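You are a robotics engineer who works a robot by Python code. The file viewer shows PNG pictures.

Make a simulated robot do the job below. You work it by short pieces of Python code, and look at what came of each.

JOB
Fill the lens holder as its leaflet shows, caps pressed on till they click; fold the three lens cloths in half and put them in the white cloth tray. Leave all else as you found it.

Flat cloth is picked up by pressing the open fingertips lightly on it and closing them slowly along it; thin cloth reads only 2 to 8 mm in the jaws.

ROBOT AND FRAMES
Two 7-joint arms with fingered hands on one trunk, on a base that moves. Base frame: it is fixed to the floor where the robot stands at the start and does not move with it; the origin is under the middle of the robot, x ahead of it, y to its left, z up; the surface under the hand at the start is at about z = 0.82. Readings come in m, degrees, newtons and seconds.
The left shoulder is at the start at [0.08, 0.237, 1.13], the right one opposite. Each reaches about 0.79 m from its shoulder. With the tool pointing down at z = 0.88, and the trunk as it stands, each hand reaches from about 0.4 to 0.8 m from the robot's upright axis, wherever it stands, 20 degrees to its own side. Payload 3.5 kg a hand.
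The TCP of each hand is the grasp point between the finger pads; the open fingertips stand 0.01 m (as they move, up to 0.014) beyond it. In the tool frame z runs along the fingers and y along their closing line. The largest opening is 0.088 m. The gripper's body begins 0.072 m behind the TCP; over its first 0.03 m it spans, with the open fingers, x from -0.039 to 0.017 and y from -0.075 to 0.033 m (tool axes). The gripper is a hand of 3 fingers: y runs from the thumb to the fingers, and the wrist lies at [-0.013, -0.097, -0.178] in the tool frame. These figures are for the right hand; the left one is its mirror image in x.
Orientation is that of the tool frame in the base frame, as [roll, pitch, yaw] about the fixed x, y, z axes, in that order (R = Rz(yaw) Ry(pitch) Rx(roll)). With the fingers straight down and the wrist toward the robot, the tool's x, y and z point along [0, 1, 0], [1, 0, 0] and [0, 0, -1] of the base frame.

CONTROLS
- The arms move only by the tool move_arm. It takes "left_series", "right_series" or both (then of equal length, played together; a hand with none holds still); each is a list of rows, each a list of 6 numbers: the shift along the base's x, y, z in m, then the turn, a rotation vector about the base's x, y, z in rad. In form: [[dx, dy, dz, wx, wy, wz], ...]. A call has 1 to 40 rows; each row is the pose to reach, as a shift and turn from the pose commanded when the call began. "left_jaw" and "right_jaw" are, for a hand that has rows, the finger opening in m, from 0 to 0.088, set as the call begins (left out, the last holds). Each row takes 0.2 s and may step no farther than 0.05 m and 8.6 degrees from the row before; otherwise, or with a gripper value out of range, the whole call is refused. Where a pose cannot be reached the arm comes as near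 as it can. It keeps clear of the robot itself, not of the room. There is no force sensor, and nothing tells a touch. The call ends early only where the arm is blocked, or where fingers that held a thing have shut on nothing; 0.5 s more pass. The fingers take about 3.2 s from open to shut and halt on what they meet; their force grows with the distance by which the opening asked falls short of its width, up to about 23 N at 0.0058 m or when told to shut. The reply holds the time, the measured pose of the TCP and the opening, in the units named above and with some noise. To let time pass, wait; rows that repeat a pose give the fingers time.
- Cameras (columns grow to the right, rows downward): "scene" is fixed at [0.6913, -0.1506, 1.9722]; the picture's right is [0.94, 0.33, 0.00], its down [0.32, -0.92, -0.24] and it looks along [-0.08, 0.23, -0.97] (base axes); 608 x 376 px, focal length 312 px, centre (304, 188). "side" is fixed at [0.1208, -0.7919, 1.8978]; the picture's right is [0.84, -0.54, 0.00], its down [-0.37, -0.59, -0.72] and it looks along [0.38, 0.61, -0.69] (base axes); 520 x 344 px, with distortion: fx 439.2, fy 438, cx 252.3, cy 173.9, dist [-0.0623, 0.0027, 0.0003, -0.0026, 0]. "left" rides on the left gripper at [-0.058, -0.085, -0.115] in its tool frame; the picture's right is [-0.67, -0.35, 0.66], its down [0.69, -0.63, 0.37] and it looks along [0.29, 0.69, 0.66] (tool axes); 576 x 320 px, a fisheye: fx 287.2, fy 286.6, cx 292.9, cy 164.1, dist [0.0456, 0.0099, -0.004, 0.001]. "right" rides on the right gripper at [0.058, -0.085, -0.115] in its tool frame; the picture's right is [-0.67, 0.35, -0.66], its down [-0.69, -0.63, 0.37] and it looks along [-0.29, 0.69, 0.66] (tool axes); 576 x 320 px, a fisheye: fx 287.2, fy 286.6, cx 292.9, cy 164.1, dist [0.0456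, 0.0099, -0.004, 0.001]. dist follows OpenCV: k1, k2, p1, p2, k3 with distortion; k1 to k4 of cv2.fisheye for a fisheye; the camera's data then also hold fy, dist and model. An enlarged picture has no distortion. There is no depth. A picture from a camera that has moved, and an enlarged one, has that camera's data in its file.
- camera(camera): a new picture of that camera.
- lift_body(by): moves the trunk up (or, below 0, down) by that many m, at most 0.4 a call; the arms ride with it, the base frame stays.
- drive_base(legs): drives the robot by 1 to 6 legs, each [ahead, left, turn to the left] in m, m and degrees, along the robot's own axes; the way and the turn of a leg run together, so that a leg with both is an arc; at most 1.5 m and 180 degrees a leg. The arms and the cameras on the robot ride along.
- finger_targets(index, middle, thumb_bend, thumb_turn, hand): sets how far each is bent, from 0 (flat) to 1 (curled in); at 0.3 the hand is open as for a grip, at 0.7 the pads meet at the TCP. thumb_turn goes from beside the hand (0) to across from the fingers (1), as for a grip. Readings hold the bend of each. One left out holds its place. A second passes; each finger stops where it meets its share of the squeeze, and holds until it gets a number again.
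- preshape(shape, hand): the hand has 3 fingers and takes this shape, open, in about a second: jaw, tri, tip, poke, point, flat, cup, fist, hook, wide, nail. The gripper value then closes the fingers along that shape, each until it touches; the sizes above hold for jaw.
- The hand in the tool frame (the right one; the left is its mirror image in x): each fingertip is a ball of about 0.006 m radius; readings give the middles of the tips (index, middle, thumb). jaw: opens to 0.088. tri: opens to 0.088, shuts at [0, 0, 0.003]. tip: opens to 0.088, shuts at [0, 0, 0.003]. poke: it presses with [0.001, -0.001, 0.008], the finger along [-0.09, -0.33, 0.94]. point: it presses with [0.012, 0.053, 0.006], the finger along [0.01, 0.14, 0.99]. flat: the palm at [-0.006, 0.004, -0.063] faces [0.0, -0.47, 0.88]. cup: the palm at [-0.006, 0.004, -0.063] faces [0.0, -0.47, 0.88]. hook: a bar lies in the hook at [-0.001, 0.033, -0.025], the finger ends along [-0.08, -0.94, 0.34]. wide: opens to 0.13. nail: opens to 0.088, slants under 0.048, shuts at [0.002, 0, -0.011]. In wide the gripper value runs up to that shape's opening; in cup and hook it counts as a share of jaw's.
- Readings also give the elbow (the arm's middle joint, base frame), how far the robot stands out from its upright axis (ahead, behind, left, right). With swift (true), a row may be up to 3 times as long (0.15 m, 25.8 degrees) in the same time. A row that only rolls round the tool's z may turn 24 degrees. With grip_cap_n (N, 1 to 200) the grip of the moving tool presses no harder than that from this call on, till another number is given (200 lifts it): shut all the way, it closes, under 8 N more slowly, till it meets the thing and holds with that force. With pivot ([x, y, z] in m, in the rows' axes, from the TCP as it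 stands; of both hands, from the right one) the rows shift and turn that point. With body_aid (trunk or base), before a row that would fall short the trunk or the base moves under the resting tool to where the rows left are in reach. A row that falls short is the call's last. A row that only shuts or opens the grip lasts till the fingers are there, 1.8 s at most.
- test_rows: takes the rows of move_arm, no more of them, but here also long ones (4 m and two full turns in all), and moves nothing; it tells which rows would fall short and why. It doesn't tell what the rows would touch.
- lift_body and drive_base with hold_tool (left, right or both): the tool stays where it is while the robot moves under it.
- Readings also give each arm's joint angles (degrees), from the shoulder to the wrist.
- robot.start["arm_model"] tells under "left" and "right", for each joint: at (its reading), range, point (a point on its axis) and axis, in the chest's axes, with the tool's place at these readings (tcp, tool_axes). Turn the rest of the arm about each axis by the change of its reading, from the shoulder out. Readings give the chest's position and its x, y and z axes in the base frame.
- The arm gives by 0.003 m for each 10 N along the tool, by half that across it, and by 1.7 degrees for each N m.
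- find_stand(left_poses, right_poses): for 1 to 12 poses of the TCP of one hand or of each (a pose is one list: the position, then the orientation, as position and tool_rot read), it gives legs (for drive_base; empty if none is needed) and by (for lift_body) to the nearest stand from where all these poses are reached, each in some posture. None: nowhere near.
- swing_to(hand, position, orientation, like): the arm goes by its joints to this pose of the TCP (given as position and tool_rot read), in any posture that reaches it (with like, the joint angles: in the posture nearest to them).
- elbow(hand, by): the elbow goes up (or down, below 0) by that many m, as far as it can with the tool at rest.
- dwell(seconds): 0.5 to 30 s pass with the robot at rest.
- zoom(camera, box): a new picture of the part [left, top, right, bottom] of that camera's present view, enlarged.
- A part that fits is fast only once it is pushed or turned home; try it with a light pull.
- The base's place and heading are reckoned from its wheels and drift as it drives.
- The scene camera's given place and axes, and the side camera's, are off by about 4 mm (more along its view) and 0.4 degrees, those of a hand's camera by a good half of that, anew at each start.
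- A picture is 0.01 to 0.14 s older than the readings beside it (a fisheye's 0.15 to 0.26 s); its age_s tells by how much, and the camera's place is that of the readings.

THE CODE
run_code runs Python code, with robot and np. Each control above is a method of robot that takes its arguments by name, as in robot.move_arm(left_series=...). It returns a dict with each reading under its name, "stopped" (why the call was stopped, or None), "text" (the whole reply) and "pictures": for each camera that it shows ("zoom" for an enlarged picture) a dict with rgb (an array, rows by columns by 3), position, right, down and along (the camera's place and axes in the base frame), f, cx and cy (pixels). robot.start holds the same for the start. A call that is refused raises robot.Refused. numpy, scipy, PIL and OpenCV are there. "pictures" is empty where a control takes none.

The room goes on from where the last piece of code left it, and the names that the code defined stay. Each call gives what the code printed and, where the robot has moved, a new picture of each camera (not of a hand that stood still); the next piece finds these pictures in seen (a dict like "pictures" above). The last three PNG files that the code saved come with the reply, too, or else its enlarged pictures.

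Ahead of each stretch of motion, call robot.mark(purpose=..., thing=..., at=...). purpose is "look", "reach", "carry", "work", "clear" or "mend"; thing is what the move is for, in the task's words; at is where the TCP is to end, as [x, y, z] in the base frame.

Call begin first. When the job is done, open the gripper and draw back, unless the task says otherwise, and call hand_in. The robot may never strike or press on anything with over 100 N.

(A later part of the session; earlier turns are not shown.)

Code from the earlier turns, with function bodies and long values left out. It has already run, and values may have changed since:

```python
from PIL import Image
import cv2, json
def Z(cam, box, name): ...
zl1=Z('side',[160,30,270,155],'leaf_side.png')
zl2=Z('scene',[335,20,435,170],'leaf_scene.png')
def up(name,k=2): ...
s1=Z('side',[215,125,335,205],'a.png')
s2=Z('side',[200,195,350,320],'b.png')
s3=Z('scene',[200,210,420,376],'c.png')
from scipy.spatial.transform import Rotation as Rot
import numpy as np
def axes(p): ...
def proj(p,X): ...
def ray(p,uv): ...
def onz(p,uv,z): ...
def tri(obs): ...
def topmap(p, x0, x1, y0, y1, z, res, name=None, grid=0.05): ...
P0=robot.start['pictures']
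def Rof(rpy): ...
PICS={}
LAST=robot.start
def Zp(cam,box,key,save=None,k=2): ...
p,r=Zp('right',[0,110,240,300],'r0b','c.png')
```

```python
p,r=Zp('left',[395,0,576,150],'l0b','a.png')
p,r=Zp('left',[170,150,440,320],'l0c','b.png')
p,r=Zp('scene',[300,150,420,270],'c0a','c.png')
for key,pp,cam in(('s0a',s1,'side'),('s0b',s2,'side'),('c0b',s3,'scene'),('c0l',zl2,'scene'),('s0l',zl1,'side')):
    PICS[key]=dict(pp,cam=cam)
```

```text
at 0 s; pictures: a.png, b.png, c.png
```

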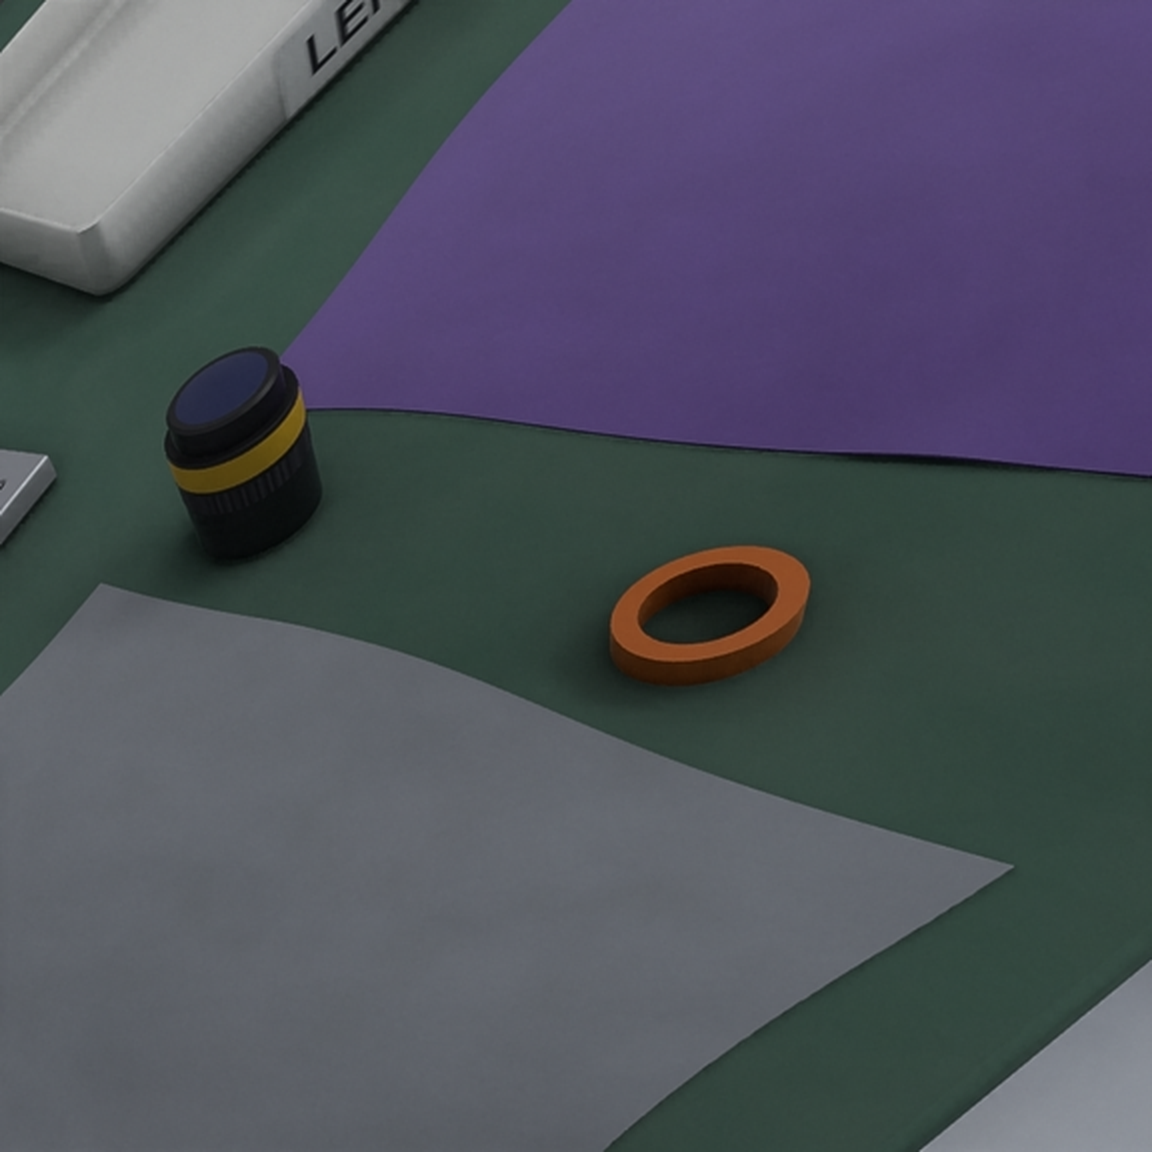

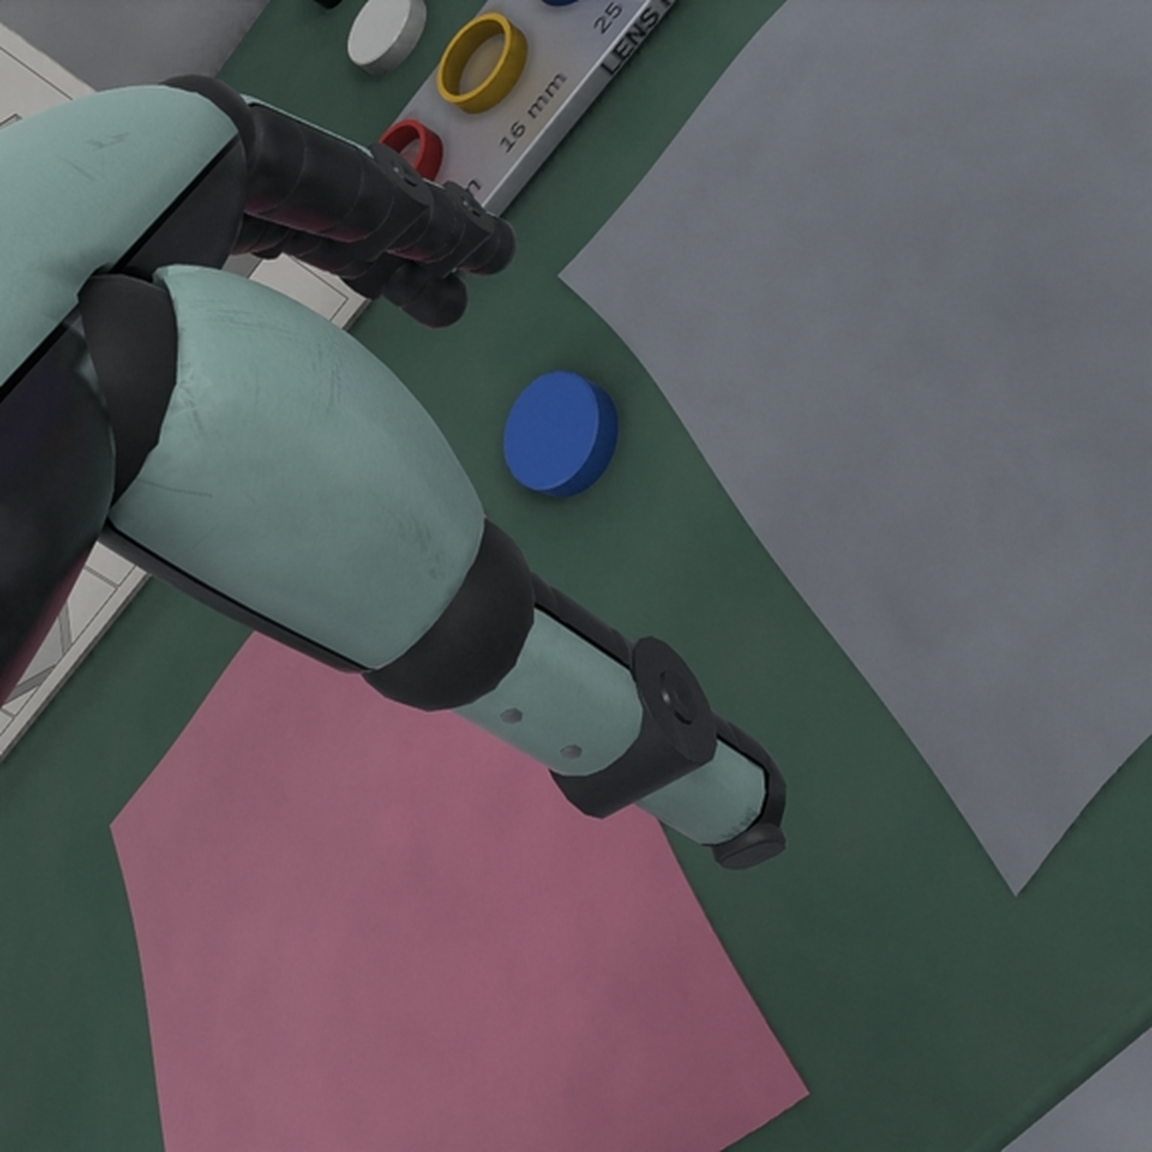

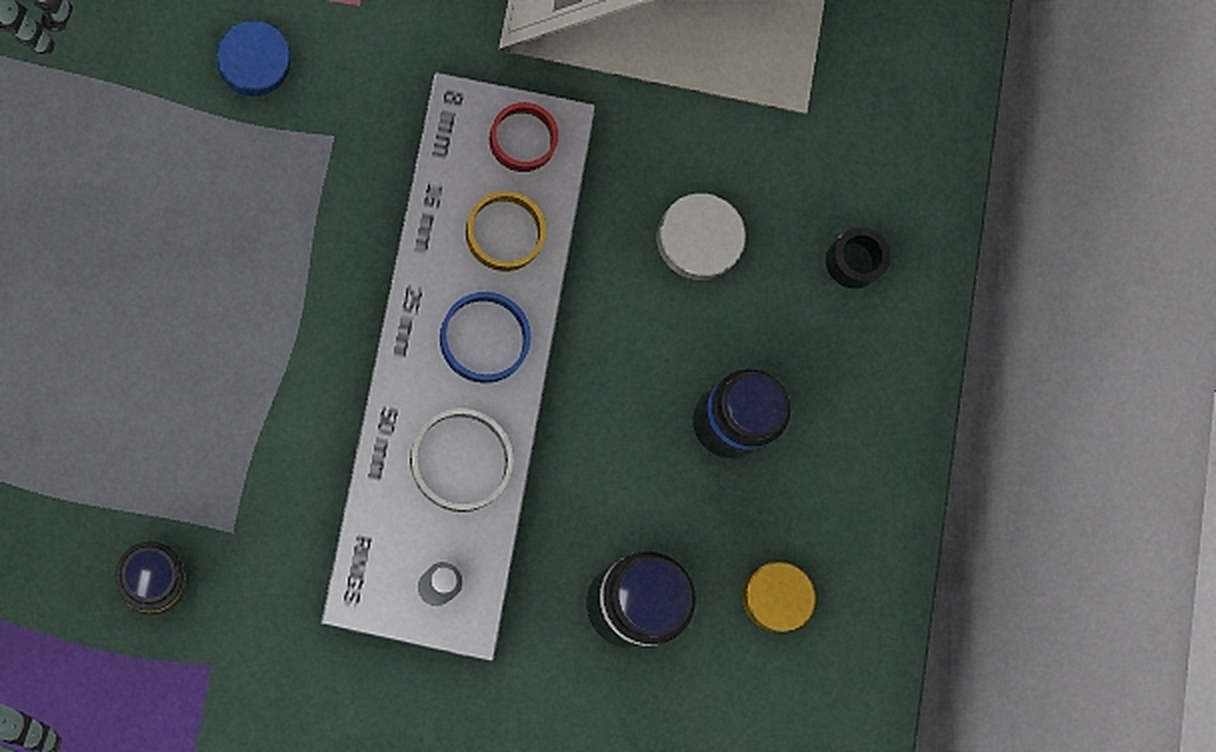

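```python
p,r=Zp('scene',[225,75,355,190],'c0c','a.png')
p,r=Zp('scene',[215,200,320,300],'c0d','b.png')
p,r=Zp('side',[100,120,230,215],'s0c','c.png')
```

```text
at 0 s; pictures: a.png, b.png, c.png
```

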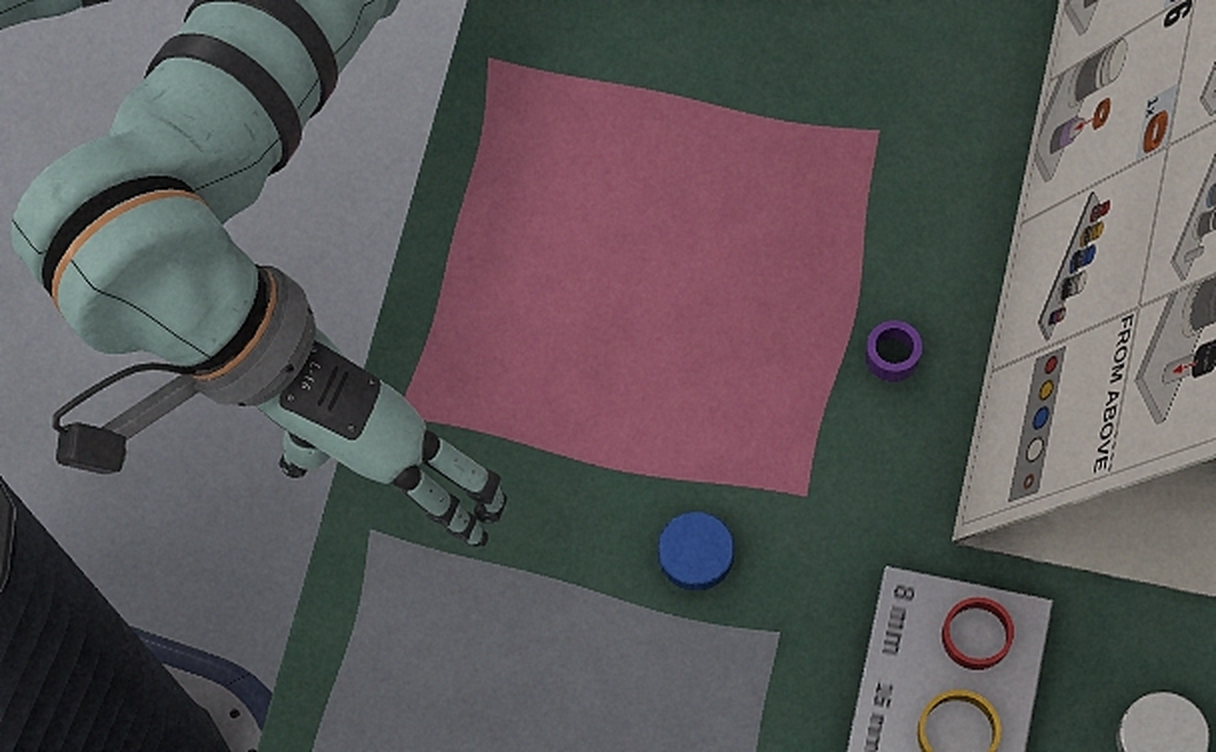

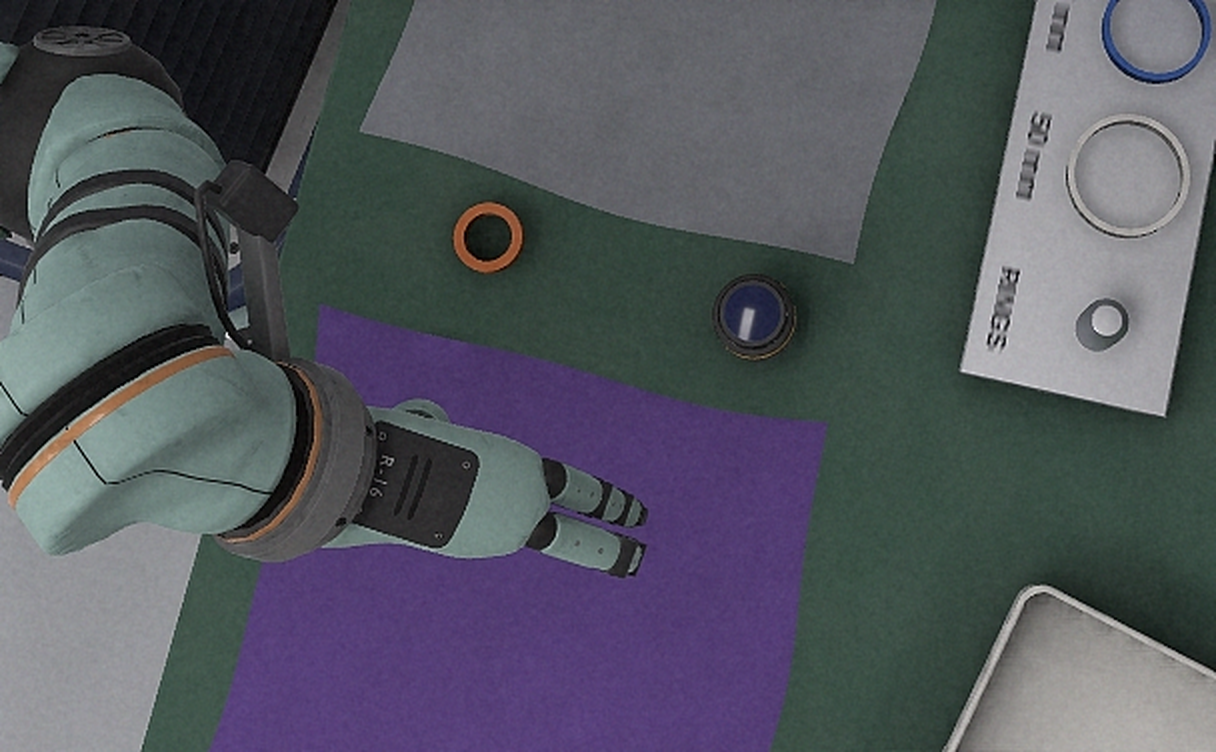

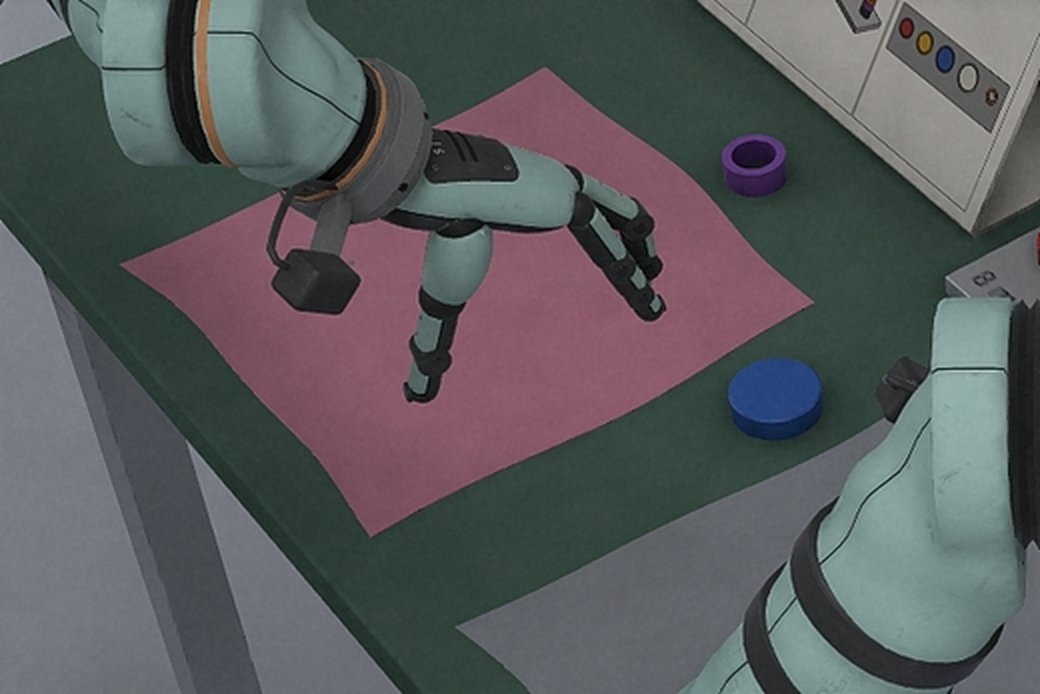

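```python
from scipy.optimize import least_squares
OBS={'r0a':dict(G1=(694,905),U1=(892,1028),H1=(903,865),H2=(1021,743),H3=(192,15),PT=(962,657)),
'r0b':dict(G1=(737,266),U1=(917,377),H1=(923,232),H2=(1033,121),PT=(980,42)),
'l0a':dict(H1=(1063,175),H2=(828,146),PT=(740,110)),
'l0b':dict(G1=(101,583),G2=(1015,866),H1=(47,456)),
'l0c':dict(G4=(558,275),G3=(1016,896),K2=(110,825),K4=(809,1094)),
'c0a':dict(G4=(334,137),G1=(234,533),U1=(210,666),H1=(323,623),H2=(493,660),H3=(594,104),H4=(435,73),PT=(443,580)),
'c0c':dict(K3=(489,58),K2=(879,130),K1=(807,496),G3=(370,530),G4=(779,632),H4=(886,566),H3=(1052,601)),
'c0d':dict(G2=(360,131),G1=(854,264),U4=(320,305),U1=(826,423),H1=(961,372),H2=(1166,416),PT=(1106,319)),
'c0b':dict(U2=(476,540),U3=(154,460),U4=(242,138),U1=(546,210)),
's0a':dict(H3=(258,188),H4=(75,285),H2=(810,634),PT=(684,536)),
's0b':dict(U1=(549,198),U2=(874,495),U4=(187,436),G2=(87,333),H1=(580,97),H2=(702,16)),
's0c':dict(K2=(546,67),K3=(120,264),K4=(370,537),K1=(814,302),G3=(456,627),H4=(946,277))}
CAMS=['scene','side','left','right']
CE={c:np.zeros(6) for c in CAMS}
def corr(p,ce=None):
    e=(ce or CE)[p['cam']]; A=axes(p); F=p.get('Rt',np.eye(3))
    dR=Rot.from_rotvec(F@e[3:]).as_matrix(); A2=A@dR.T
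    q=dict(p); q['position']=np.array(p['position'])+F@e[:3]; q['right'],q['down'],q['along']=A2
    return q
names=sorted({n for o in OBS.values() for n in o})
PT0={}
for n in names:
    ob=[(PICS[k],np.array(o[n])/2) for k,o in OBS.items() if n in o]
    PT0[n]=tri(ob)[0] if len({p['cam'] for p,_ in ob})>1 else onz(*ob[0],0.825)
SIG={'scene':(0.004,0.4),'side':(0.004,0.4),'left':(0.002,0.2),'right':(0.002,0.2)}
def unpack(x):
    ce={c:x[6*i:6*i+6] for i,c in enumerate(CAMS)}; pts={n:x[24+3*i:27+3*i] for i,n in enumerate(names)}
    return ce,pts,x[-2],x[-1]
def res(x,show=False):
    ce,pts,zc,zh=unpack(x); R=[]
    for k,o in OBS.items():
        q=corr(PICS[k],ce); e=proj(q,[pts[n] for n in o])-np.array(list(o.values()))/2
        if show: print(k,dict(zip(o,np.round(e,1).tolist())))
        R+=list(e.ravel()/0.6)
    for c in CAMS: R+=list(ce[c][:3]/SIG[c][0])+list(ce[c][3:]/np.radians(SIG[c][1]))
    for n in names: 
        if n[0] in 'GUK': R.append((pts[n][2]-zc)/0.0004)
        if n[0]=='H': R.append((pts[n][2]-zh)/0.0002)
    return np.array(R)
x0=np.r_[np.zeros(24),np.concatenate([PT0[n] for n in names]),0.825,0.835]
s=least_squares(res,x0,x_scale=0.001,loss='soft_l1'); res(s.x,True)
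ce,PTS,zc,zh=unpack(s.x); CE.update(ce)
for c in CAMS: print(c,ce[c][:3]*1000,np.degrees(ce[c][3:]))
for n in names: print(n,PTS[n])
print(zc,zh)
cov=np.linalg.inv(s.jac.T@s.jac); print(np.sqrt(np.diag(cov))[24:30],np.sqrt(cov[-1,-1]))
for k in('l0c','r0b'):
    p=PICS[k]; T=p['tcp']+p['tips']@p['Rt'].T; print(k,proj(p,T)*2,proj(corr(p),T)*2)
```

```text
r0a {'G1': [0.2, -0.0], 'U1': [-0.1, 0.4], 'H1': [0.1, -0.3], 'H2': [-0.3, 0.5], 'H3': [0.1, 0.1], 'PT': [-0.2, -0.1]}
r0b {'G1': [0.2, 0.1], 'U1': [-0.4, 0.7], 'H1': [1.8, -1.3], 'H2': [-0.1, -0.3], 'PT': [-0.3, -0.3]}
l0a {'H1': [0.8, 0.3], 'H2': [-0.7, -0.2], 'PT': [0.1, -0.2]}
l0b {'G1': [-0.5, -0.3], 'G2': [-0.1, -0.1], 'H1': [0.1, -0.1]}
l0c {'G4': [0.3, 0.6], 'G3': [-0.0, 0.0], 'K2': [0.0, -0.0], 'K4': [-0.0, 0.1]}
c0a {'G4': [0.1, -0.1], 'G1': [-0.5, -0.2], 'U1': [0.2, 0.1], 'H1': [-0.3, -0.3], 'H2': [-0.0, -0.0], 'H3': [0.2, 0.4], 'H4': [0.4, -0.1], 'PT': [0.3, -0.1]}
c0c {'K3': [-0.2, -0.1], 'K2': [0.0, 0.3], 'K1': [-0.2, -0.0], 'G3': [-0.2, 0.1], 'G4': [0.5, 0.6], 'H4': [0.0, 0.2], 'H3': [-0.1, -0.6]}
c0d {'G2': [-0.2, -0.0], 'G1': [-0.2, -0.5], 'U4': [0.1, 0.1], 'U1': [0.3, 0.2], 'H1': [-0.1, -0.5], 'H2': [-0.2, -0.1], 'PT': [0.2, 0.4]}
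c0b {'U2': [-0.6, 0.0], 'U3': [-0.0, 0.0], 'U4': [0.1, 0.3], 'U1': [0.6, -0.1]}
s0a {'H3': [-0.3, 0.0], 'H4': [-0.3, 0.2], 'H2': [0.3, 0.1], 'PT': [-0.1, 0.3]}
s0b {'U1': [0.1, -0.5], 'U2': [0.2, -0.4], 'U4': [-0.4, -0.1], 'G2': [-0.1, 0.4], 'H1': [0.4, -0.2], 'H2': [0.0, 0.7]}
s0c {'K2': [-0.3, -0.3], 'K3': [0.1, -0.1], 'K4': [0.4, 0.0], 'K1': [0.1, -0.1], 'G3': [0.0, -0.1], 'H4': [-0.0, -0.0]}
scene [-0.0487  6.3257 -1.943 ] [ 0.4855  0.1869 -0.0969]
side [ 0.5697 -1.6379 -0.0988] [0.0233 0.1175 0.0907]
left [ 0.0381 -3.4049 -2.5188] [-0.1977 -0.1731  0.0124]
right [-0.5273  2.6604  1.3155] [-0.0395 -0.4542  0.1621]
G1 [ 0.6392 -0.0388  0.82  ]
G2 [ 0.3871 -0.0581  0.8203]
G3 [0.3651 0.1902 0.8202]
G4 [0.6174 0.21   0.8205]
H1 [ 0.705  -0.0712  0.8321]
H2 [ 0.8035 -0.059   0.8321]
H3 [0.7619 0.2784 0.8321]
H4 [0.6639 0.2659 0.8321]
K1 [0.6048 0.297  0.8202]
K2 [0.5701 0.5445 0.8203]
K3 [0.3195 0.5118 0.8202]
K4 [0.3539 0.2634 0.8203]
PT [ 0.7597 -0.0309  0.8853]
U1 [ 0.6524 -0.115   0.8204]
U2 [ 0.6825 -0.362   0.8202]
U3 [ 0.4318 -0.3897  0.8203]
U4 [ 0.4017 -0.1433  0.8203]
0.8202762760094207 0.8321057047175039
[0.003  0.0017 0.003  0.0029 0.0016 0.003 ] 0.0030050068609887457
l0c [[482.7911 233.7218]
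 [434.1779 286.8412]
 [733.8402 778.4983]] [[486.6927 231.1252]
 [438.822  283.1844]
 [730.2142 756.2925]]
r0b [[1326.6668  359.491 ]
 [1363.7731  401.8929]
 [1131.4136  790.8942]] [[1320.092   359.4805]
 [1357.6181  402.5568]
 [1117.7164  802.5846]]
at 0 s; pictures: none, as the robot has not moved
```

```python
from scipy.ndimage import map_coordinates, gaussian_filter
CEN={'Sr':dict(c0a=(524,135),r0a=(160,72),s0a=(231,241)),
'Sy':dict(c0a=(506,230),r0a=(370,247),l0a=(349,823),s0a=(322,314)),
'Sb':dict(c0a=(485,336),r0a=(568,414),l0a=(487,650),s0a=(425,403)),
'Sw':dict(c0a=(461,459),r0a=(758,579),l0a=(647,443),s0a=(548,503)),
'Lb':dict(c0a=(754,405),r0a=(884,295),l0a=(249,417),s0a=(732,192)),
'Lw':dict(c0a=(652,596),r0a=(1060,521),l0a=(498,118),s0a=(867,372)),
'Ly':dict(c0d=(752,313),r0a=(757,983),l0b=(223,390),s0b=(449,131)),
'Lr':dict(c0b=(391,581),s0b=(860,545)),
'Cw':dict(c0a=(702,235),r0a=(571,186),l0a=(204,773),s0a=(492,192)),
'Cy':dict(c0a=(781,597),l0a=(460,278),s0a=(957,366)),
'Cb':dict(c0a=(254,57),l0c=(553,432),s0c=(775,391)),
'Rk':dict(c0a=(860,254),r0a=(718,143),l0a=(111,690),s0a=(644,86)),
'Rp':dict(c0c=(894,347),s0c=(754,156)),
'Ro':dict(c0d=(488,237),r0b=(336,743),l0b=(710,603),s0b=(242,294))}
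TOP={}
for n,o in CEN.items():
    TOP[n],e=tri([(corr(PICS[k]),np.array(v)/2) for k,v in o.items()]); print(n,TOP[n],e)
TOP['Cr']=onz(corr(PICS['c0l']),(389,230),0.834); print(TOP['Cr'])
def circ(c,r,th,R=None):
    d=np.stack([r*np.cos(th),r*np.sin(th),0*th],1)
    return np.asarray(c)+(d if R is None else d@R.T)
def radial_profile(key,c,rmax=0.036):
    q=corr(PICS[key]); return topmap(q,c[0]-rmax,c[0]+rmax,c[1]-rmax,c[1]+rmax,c[2],0.0003)
def elev(q,c,z0,z1,w=0.036,res=0.0002):
    # picture of the upright plane through c that faces the camera
    d=np.array(c[:2])-q['position'][:2]; d/=np.linalg.norm(d); s=np.array([d[1],-d[0],0])
    zs=np.arange(z1,z0,-res); us=np.arange(-w,w,res); ZZ,UU=np.meshgrid(zs,us,indexing='ij')
    X=np.array([c[0],c[1],0])+UU.ravel()[:,None]*s+ZZ.ravel()[:,None]*np.array([0,0,1.])
    uv=(proj(q,X)-0.5).astype(np.float32)
    return cv2.remap(q['rgb'],uv[:,0].reshape(ZZ.shape),uv[:,1].reshape(ZZ.shape),cv2.INTER_CUBIC)
def zoom_at(cam,X,half,key,rd=None):
    # enlarged picture round a point; half = half width in m
    base=dict(robot.camera(camera=cam)['pictures'][cam]); base['cam']=cam
    if cam in('left','right'): base['Rt']=Rof(LAST[cam+'_tool_rot'])
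    q=corr(base); X=np.array(X,float)
    pts=X+half*np.array([[1,0,0],[-1,0,0],[0,1,0],[0,-1,0],[0,0,1],[0,0,-1]]); uv=proj(q,pts); c=proj(q,X)[0]
    h=np.abs(uv-c).max(); H,W=base['rgb'].shape[:2]
    box=[max(0,c[0]-h),max(0,c[1]-h),min(W,c[0]+h),min(H,c[1]+h)]
    if box[2]-box[0]<8 or box[3]-box[1]<8: print('out of view',cam,c); return None
    return Zp(cam,box,key)[0]
def draw(key,circles,k=2,pts=(),crop=None,gain=1.0,ls=1):
    q=corr(PICS[key]) if isinstance(key,str) else key
    im=cv2.resize(q['rgb'],None,fx=k,fy=k,interpolation=cv2.INTER_CUBIC)
    if gain!=1: im=(255*(im/255.)**(1/gain)).astype(np.uint8)
    th=np.linspace(0,2*np.pi,48,endpoint=False)
    for cc in circles:
        for u in proj(q,circ(cc[0],cc[1],th,cc[2] if len(cc)>2 else None))*k-0.5:
            if np.abs(u).max()<1e4: cv2.circle(im,(int(round(u[0]*8)),int(round(u[1]*8))),8*ls,(255,0,255),-1,cv2.LINE_AA,3)
    for X in pts:
        u=proj(q,X)[0]*k-0.5; cv2.drawMarker(im,(int(round(u[0])),int(round(u[1]))),(0,255,255),cv2.MARKER_CROSS,12,1)
    if crop is not None:
        c=proj(q,crop[0])[0]*k; h=crop[1]; im=cv2.getRectSubPix(im,(2*h,2*h),(float(c[0]),float(c[1])))
    return im
def sheet(ims,name,cols=3):
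    h=max(i.shape[0] for i in ims); w=max(i.shape[1] for i in ims); rows=(len(ims)+cols-1)//cols
    S=np.zeros((rows*h,cols*w,3),np.uint8)
    for i,m in enumerate(ims): S[(i//cols)*h:(i//cols)*h+m.shape[0],(i%cols)*w:(i%cols)*w+m.shape[1]]=m
    Image.fromarray(S).save(name)
def edges(q,c,r,win,arc='all',n=72,R=None,sig=0.8):
    th=np.linspace(0,2*np.pi,n,endpoint=False)
    if arc!='all':
        d=q['position']-np.array(c)
        if R is not None: d=R.T@d
        a0=np.arctan2(d[1],d[0]); lo,hi={'near':(-75,75),'far':(105,255)}.get(arc,arc) if isinstance(arc,str) else arc
        th=a0+np.radians(np.linspace(lo,hi,max(6,int(n*(hi-lo)/360))))
    u=proj(q,circ(c,r,th,R)); t=proj(q,circ(c,r,th+0.01,R))-u; nn=np.stack([t[:,1],-t[:,0]],1); nn/=np.linalg.norm(nn,axis=1)[:,None]; tt=t/np.linalg.norm(t,axis=1)[:,None]
    s=np.arange(-win-1,win+1.01,0.25); img=q['rgb'].astype(np.float32); H,W=img.shape[:2]
    prof=0
    for o in(-1.5,0,1.5):
        S=u[:,None,:]+s[None,:,None]*nn[:,None,:]+o*tt[:,None,:]-0.5
        prof=prof+np.stack([map_coordinates(img[...,ch],[S[...,1],S[...,0]],order=1,mode='nearest') for ch in range(3)],2)/3
    g=np.linalg.norm(np.gradient(gaussian_filter(prof,(0,sig*4,0)),axis=1),axis=2)*4; g[:,:4]=0; g[:,-4:]=0
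    i=g.argmax(1); gm=g.max(1); ok=(i>4)&(i<len(s)-5)&(gm>2.0)&(u[:,0]>3)&(u[:,1]>3)&(u[:,0]<W-3)&(u[:,1]<H-3)
    return th[ok],(u+s[i][:,None]*nn)[ok],nn[ok]
def fitobj(xy,cs,views,wins=(4,3,2),fixz=(),fixr=(),pr=True):
    # cs: {name:[z,r]}, views: [(key,circle name,arc)]
    ks=list(cs); x=np.r_[xy,np.ravel([cs[k] for k in ks])].astype(float); xi=x.copy(); Q={k:corr(PICS[k]) for k,_,_ in views}
    for w in wins:
        E=[]
        for k,cn,arc in views:
            j=2+2*ks.index(cn); E.append((k,j)+edges(Q[k],[x[0],x[1],x[j]],x[j+1],w,arc))
        def f(x):
            r=[((proj(Q[k],circ([x[0],x[1],x[j]],x[j+1],th))-uv)*nn).sum(1) for k,j,th,uv,nn in E if len(th)]
            r.append([(x[2+2*i]-xi[2+2*i])*(1e5 if k in fixz else 100) for i,k in enumerate(ks)]); r.append([(x[3+2*i]-xi[3+2*i])*(1e5 if k in fixr else 100) for i,k in enumerate(ks)])
            return np.concatenate(r)
        s=least_squares(f,x,x_scale=0.001,loss='soft_l1',f_scale=0.5); x=s.x
    out={k:[x[2+2*i],x[3+2*i]] for i,k in enumerate(ks)}
    if pr: print(x[:2],{k:(round(v[0],4),round(2000*v[1],1)) for k,v in out.items()},'med',np.round(np.median(np.abs(s.fun)),2),len(s.fun))
    return x[:2],out,E
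M={}
for n,ro in dict(Sr=.0215,Sy=.0245,Sb=.028,Sw=.031).items():
    print(n,end=' '); M[n]=fitobj(TOP[n][:2],dict(o=[TOP[n][2],ro],i=[TOP[n][2],ro-.0035]),[(k,c,'all') for k in CEN[n] for c in 'oi'],wins=(2.5,2,1.5))
for n,ro in dict(Cw=.026,Cy=.020,Cb=.023).items():
    print(n,end=' '); M[n]=fitobj(TOP[n][:2],dict(o=[TOP[n][2],ro],b=[.820,ro]),[(k,'o','all') for k in CEN[n]]+[(k,'b','near') for k in CEN[n] if k[0]!='c'],wins=(3,2,1.5))
for n in('Rk','Rp','Ro'):
    print(n,end=' '); M[n]=fitobj(TOP[n][:2],dict(o=[TOP[n][2],.0175],i=[TOP[n][2],.012],b=[.82,.0175]),[(k,c,'all') for k in CEN[n] for c in 'oi']+[(k,'b','near') for k in CEN[n] if k[0] in 'ls'],wins=(3,2,1.5))
CC=[([*m[0],z],r) for m in M.values() for z,r in m[1].values()]
Image.fromarray(draw('l0a',CC,gain=1.4)).save('a.png');Image.fromarray(draw('r0a',CC,gain=1.4)).save('b.png')
```

```text
Sr [0.7263 0.2422 0.8439] [0.0007, 0.0013, 0.0011]
Sy [0.7337 0.1823 0.8449] [0.001, 0.0014, 0.0004, 0.0012]
Sb [0.7413 0.1165 0.8446] [0.0007, 0.0017, 0.001, 0.0006]
Sw [0.7502 0.0427 0.8445] [0.0005, 0.0014, 0.0008, 0.001]
Lb [0.8944 0.1197 0.8827] [0.0005, 0.0014, 0.0006, 0.0009]
Lw [ 0.8688 -0.0015  0.8903] [0.0009, 0.0011, 0.0006, 0.0007]
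Ly [ 0.6052 -0.081   0.8741] [0.0003, 0.0006, 0.0007, 0.0004]
Lr [ 0.635  -0.3983  0.8659] [0.0005, 0.0005]
Cw [0.8465 0.2223 0.8312] [0.0012, 0.0011, 0.001, 0.0003]
Cy [0.9487 0.0296 0.8296] [0.0007, 0.0005, 0.0008]
Cb [0.5544 0.2404 0.8291] [0.0006, 0.0006, 0.0008]
Rk [0.9381 0.2389 0.8389] [0.0004, 0.001, 0.0004, 0.0008]
Rp [0.6252 0.4004 0.8335] [0.0001, 0.0001]
Ro [ 0.4676 -0.086   0.8294] [0.0006, 0.0011, 0.0003, 0.0007]
[0.9259 0.5802 0.834 ]
Sr [0.726  0.2414] {'o': (np.float64(0.8455), np.float64(40.5)), 'i': (np.float64(0.8439), np.float64(37.3))} med 0.39 381
Sy [0.7332 0.1816] {'o': (np.float64(0.8457), np.float64(46.5)), 'i': (np.float64(0.8442), np.float64(42.8))} med 0.26 499
Sb [0.7414 0.1161] {'o': (np.float64(0.8455), np.float64(52.6)), 'i': (np.float64(0.8438), np.float64(49.6))} med 0.31 514
Sw [0.751  0.0426] {'o': (np.float64(0.8451), np.float64(58.5)), 'i': (np.float64(0.8434), np.float64(55.1))} med 0.27 508
Cw [0.847  0.2218] {'o': (np.float64(0.8311), np.float64(51.1)), 'b': (np.float64(0.819), np.float64(51.0))} med 0.24 381
Cy [0.9491 0.03  ] {'o': (np.float64(0.8309), np.float64(38.8)), 'b': (np.float64(0.8185), np.float64(38.2))} med 0.24 272
Cb [0.5541 0.2399] {'o': (np.float64(0.8312), np.float64(44.7)), 'b': (np.float64(0.819), np.float64(44.8))} med 0.24 280
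Rk [0.9393 0.239 ] {'o': (np.float64(0.8386), np.float64(33.0)), 'i': (np.float64(0.8389), np.float64(23.0)), 'b': (np.float64(0.8193), np.float64(33.3))} med 0.27 625
Rp [0.6254 0.4011] {'o': (np.float64(0.8337), np.float64(33.1)), 'i': (np.float64(0.8338), np.float64(23.0)), 'b': (np.float64(0.8185), np.float64(32.6))} med 0.01 324
Ro [ 0.4678 -0.0858] {'o': (np.float64(0.8291), np.float64(33.3)), 'i': (np.float64(0.8291), np.float64(23.2)), 'b': (np.float64(0.8189), np.float64(32.7))} med 0.43 640
at 0 s; pictures: a.png, b.png
```

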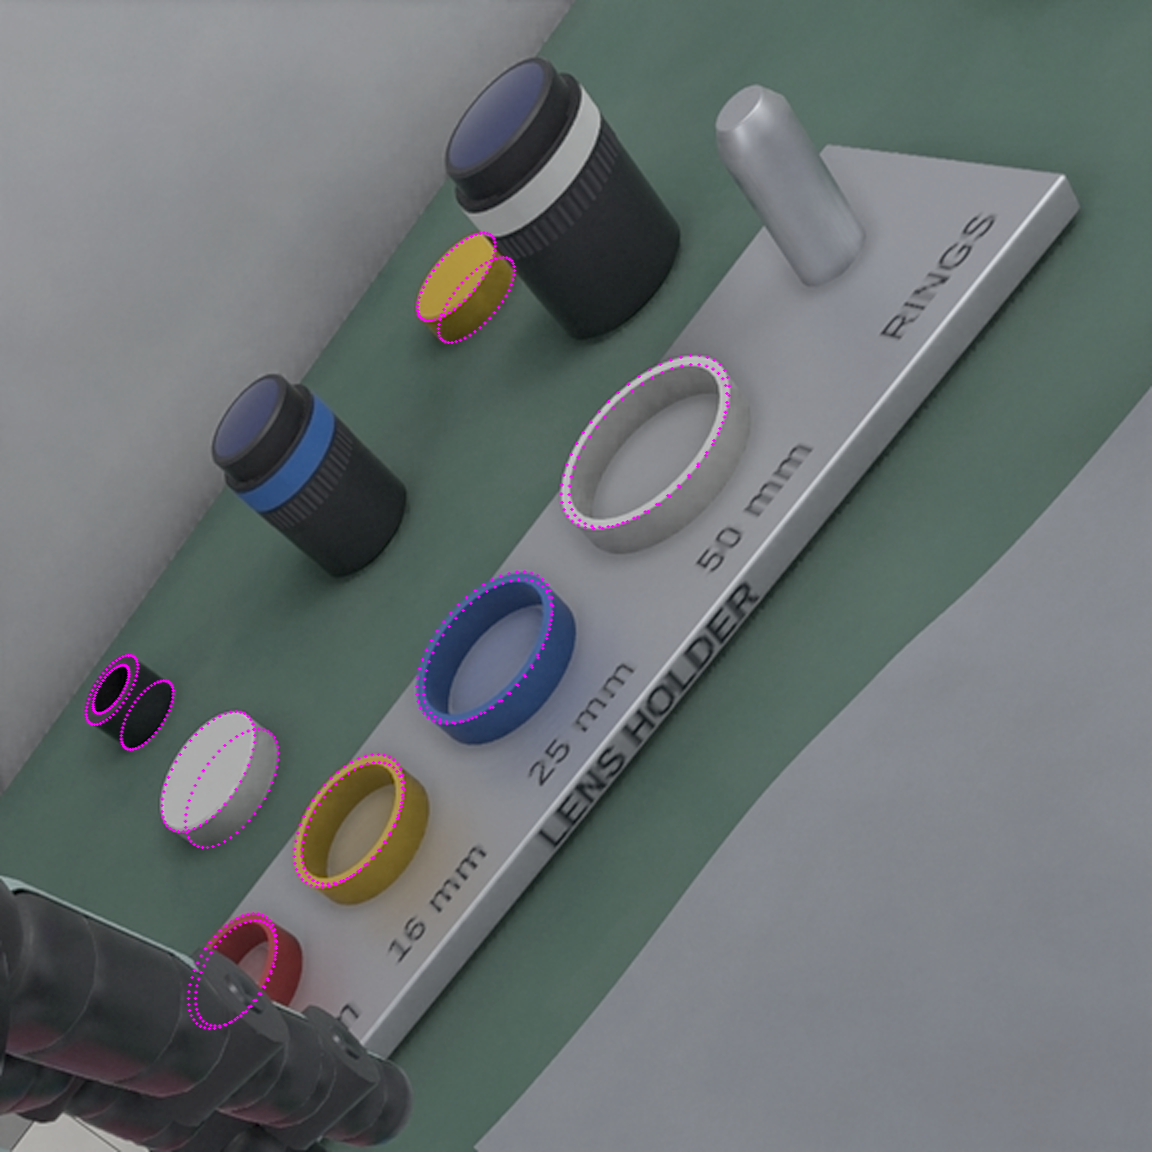

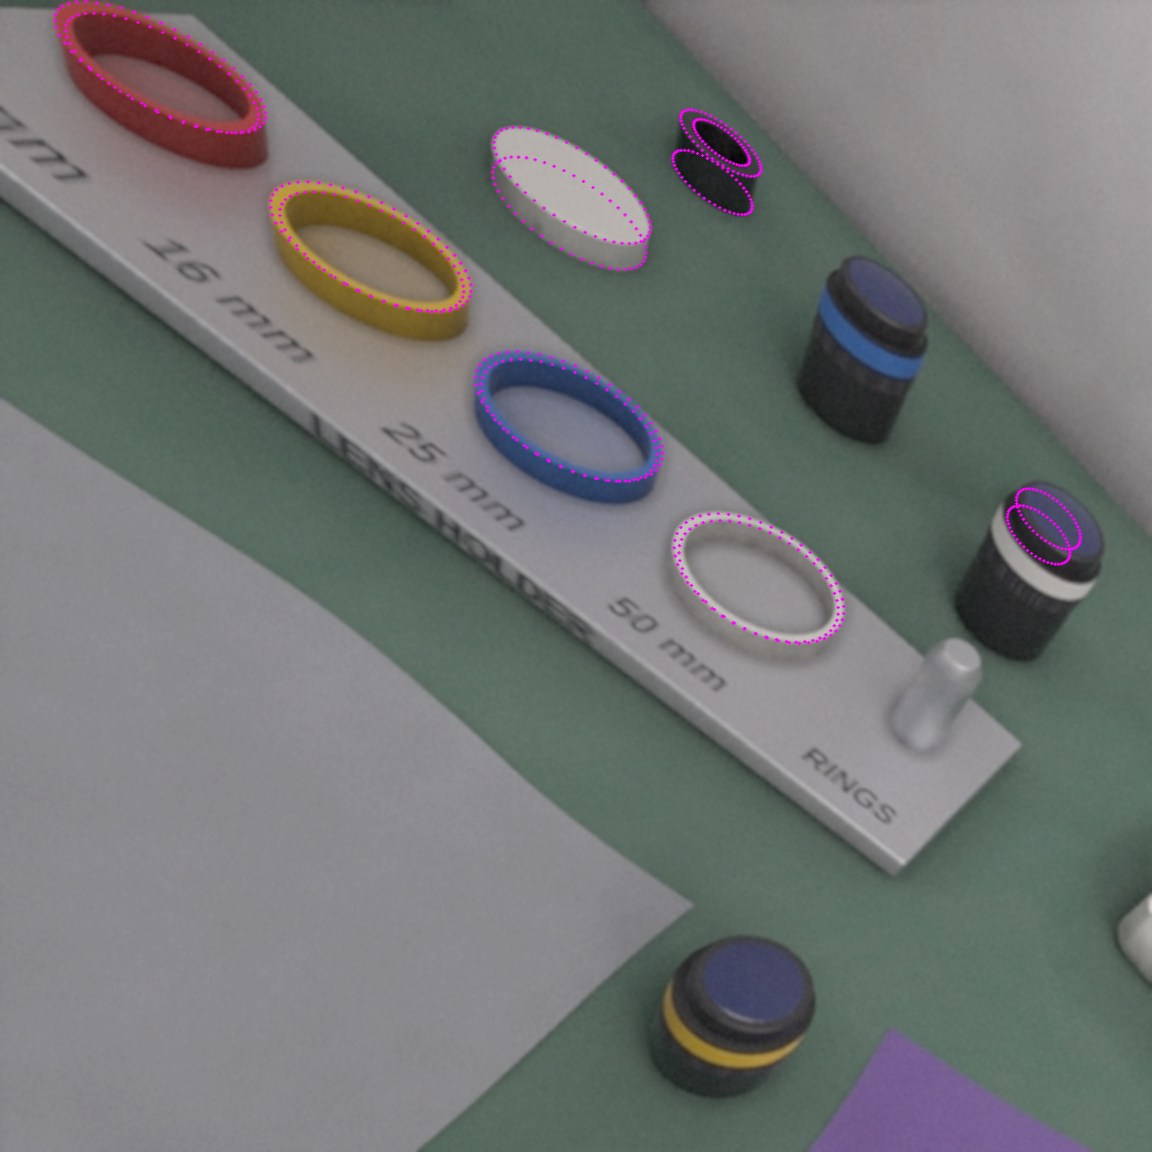

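```python
ims=[]
for n,cam in(('Lw','left'),('Lb','left'),('Ly','left'),('Lr','side'),('PT','left')):
    c=TOP[n] if n in TOP else PTS[n]
    p=zoom_at(cam,[c[0],c[1],0.855],0.045,'e'+n)
    im=elev(corr(p),c,0.805,0.905,w=0.035,res=0.0002); im=(255*(im/255.)**(1/1.8)).astype(np.uint8)
    for u in range(0,350,25): cv2.line(im,(u,490),(u,500),(255,255,0),1)
    for v in range(25,500,50): cv2.line(im,(0,v),(8,v),(255,255,0),1); cv2.putText(im,'%.2f'%(0.905-v*0.0002),(8,v+4),0,0.35,(255,255,0),1)
    ims.append(im)
sheet(ims,'a.png',5)
ims=[]
for n in('Sr','Sy','Sb','Sw'):
    c=[*M[n][0],0.845]; p=zoom_at('scene',c,0.04,'e'+n)
    im=topmap(corr(p),c[0]-.035,c[0]+.035,c[1]-.035,c[1]+.035,0.845,0.0002); ims.append(im)
sheet(ims,'b.png',4)
p,r=Zp('scene',[345,60,445,160],'c0r','c.png')
```

```text
at 0 s; pictures: a.png, b.png, c.png
```

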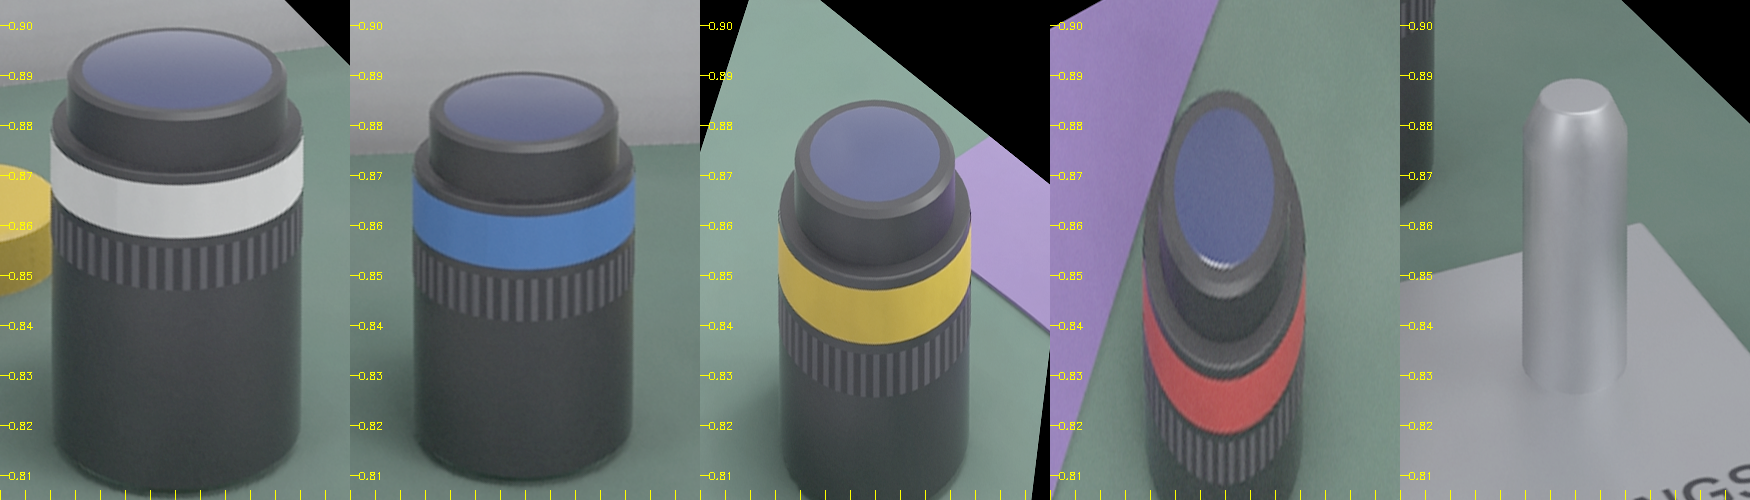

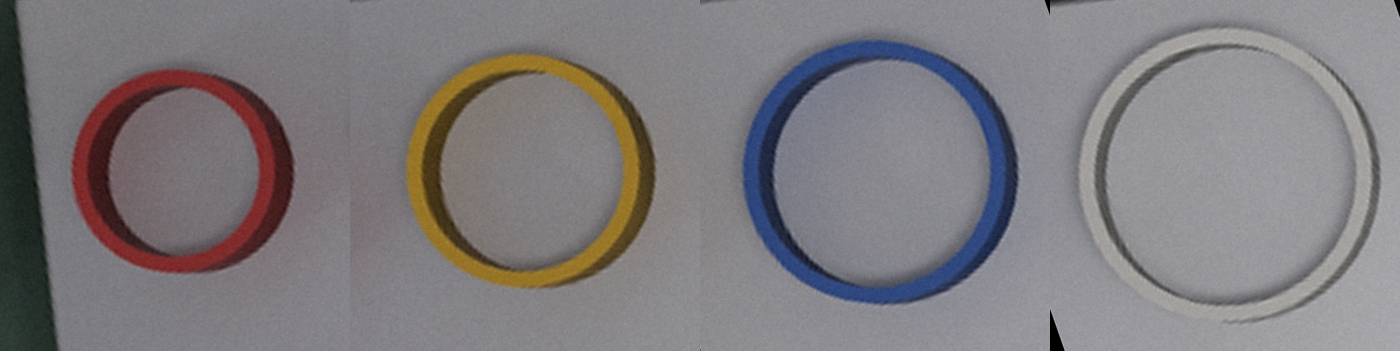

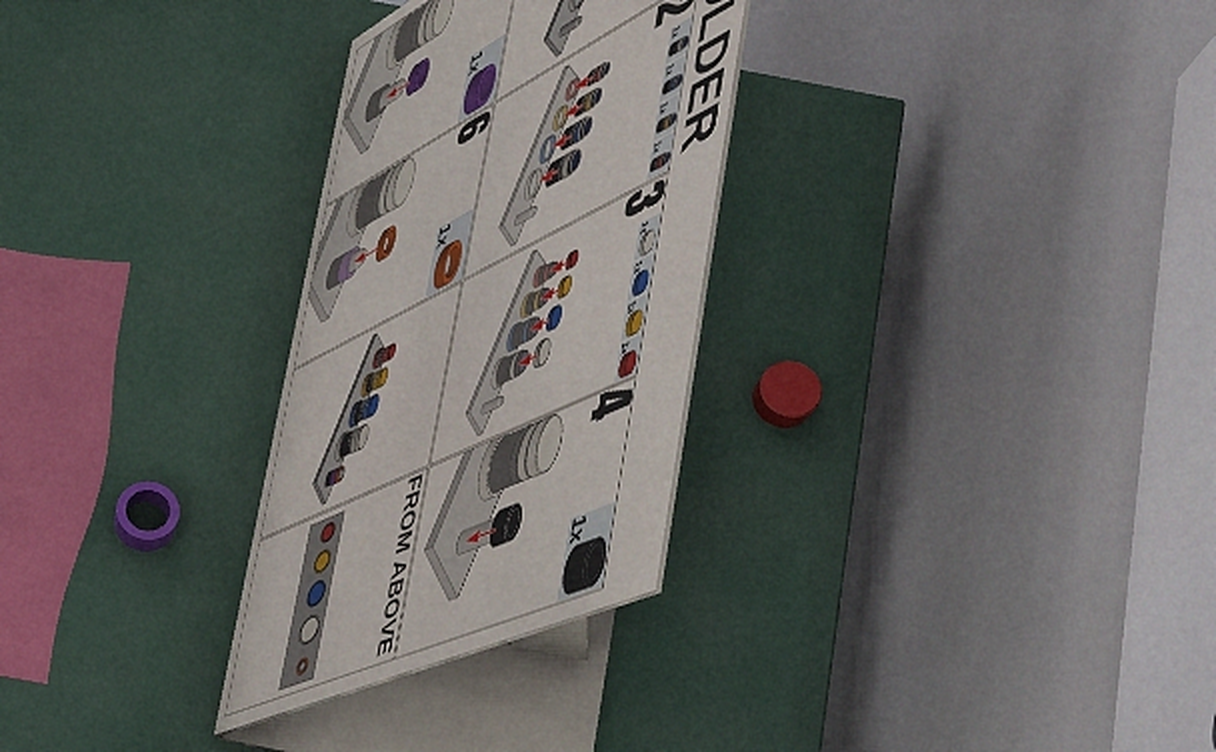

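```python
for c in('scene','side'): PICS[c+'0']=dict(P0[c],cam=c)
def T2(*ob): return tri([(corr(PICS[k]),np.array(v)/s) for k,v,s in ob])
print('leaf TR',T2(('c0r',(661,592),2),('s0l',(381,131),1)))
print('leaf TL',T2(('c0l',(387,14),1),('s0l',(194,13),1)))
print('leaf BR',T2(('c0l',(198,343),1),('s0l',(295,337),1)))
print('leaf BL',T2(('c0l',(243,114),1),('s0l',(131,203),1)))
print('leaf foot',T2(('c0a',(808,112),2),('s0a',(443,61),2)))
qs=corr(PICS['scene0']); qd=corr(PICS['side0'])
print('table',[onz(corr(PICS['c0l']),u,0.819) for u in((34,61),(428,134))],onz(corr(PICS['c0b']),(44/2,734/2),0.819),onz(qd,(476,256),0.819))
p,r=Zp('side',[305,180,455,320],'s0t','a.png')
p,r=Zp('side',[230,0,520,170],'s0w','b.png')
p,r=Zp('scene',[420,0,608,376],'c0w','c.png')
def tipinit(n):
    return TOP[n]
print('Cr',end=' '); M['Cr']=fitobj(onz(corr(PICS['c0r']),(790/2,390/2),0.831)[:2],dict(o=[0.831,.0165],b=[0.819,.0165]),[('c0r','o','all'),('c0r','b','near')],fixz=('o','b'))
D=[-180,0,90]
for n,h,X in(('Lr','right',[.635,-.398,.85]),('Ly','right',[.605,-.081,.855]),('Lb','left',[.894,.12,.86]),('Lw','right',[.869,0,.87]),('Cy','right',[.949,.03,.826]),('Rk','left',[.939,.239,.83]),('Cr','left',[.926,.58,.826]),('Sr','right',[.726,.241,.87]),('Ro','right',[.468,-.086,.826])):
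    r=robot.find_stand(**{h+'_poses':[X+D]}); print(n,h,r['text'])
```

```text
leaf TR (array([0.8473, 0.3152, 1.0852]), [0.0005, 0.0005])
leaf TL (array([0.7934, 0.734 , 1.0831]), [0.0004, 0.0004])
leaf BR (array([0.6969, 0.2987, 0.824 ]), [0.0025, 0.0025])
leaf BL (array([0.6449, 0.7198, 0.8151]), [0.0021, 0.0021])
leaf foot (array([0.8886, 0.3229, 0.818 ]), [0.0003, 0.0003])
table [array([0.2735, 0.7005, 0.819 ]), array([0.9476, 0.7841, 0.819 ])] [ 0.4308 -0.589   0.819 ] [ 1.0941 -0.5119  0.819 ]
Cr [0.928  0.5828] {'o': (np.float64(0.831), np.float64(32.6)), 'b': (np.float64(0.819), np.float64(32.8))} med 0.23 106
Lr right legs: []
by: -0.1
Ly right legs: []
by: 0.0
Lb left legs: [[0.225, -0.075, 0.0]]
by: -0.1
Lw right legs: [[0.15, 0.075, 0.0], [0.0, 0.0, 15.0]]
by: -0.1
Cy right legs: [[0.225, 0.075, 0.0], [0.0, 0.0, 30.0]]
by: 0.0
Rk left legs: [[0.15, 0.075, 0.0], [0.0, 0.0, -30.0]]
by: -0.1
Cr left legs: [[0.15, 0.3, 0.0], [0.0, 0.0, -15.0]]
by: -0.1
Sr right legs: [[0.225, 0.15, 0.0]]
by: 0.0
Ro right legs: []
by: 0.0
at 0 s; pictures: scene, side, a.png, b.png, c.png
```

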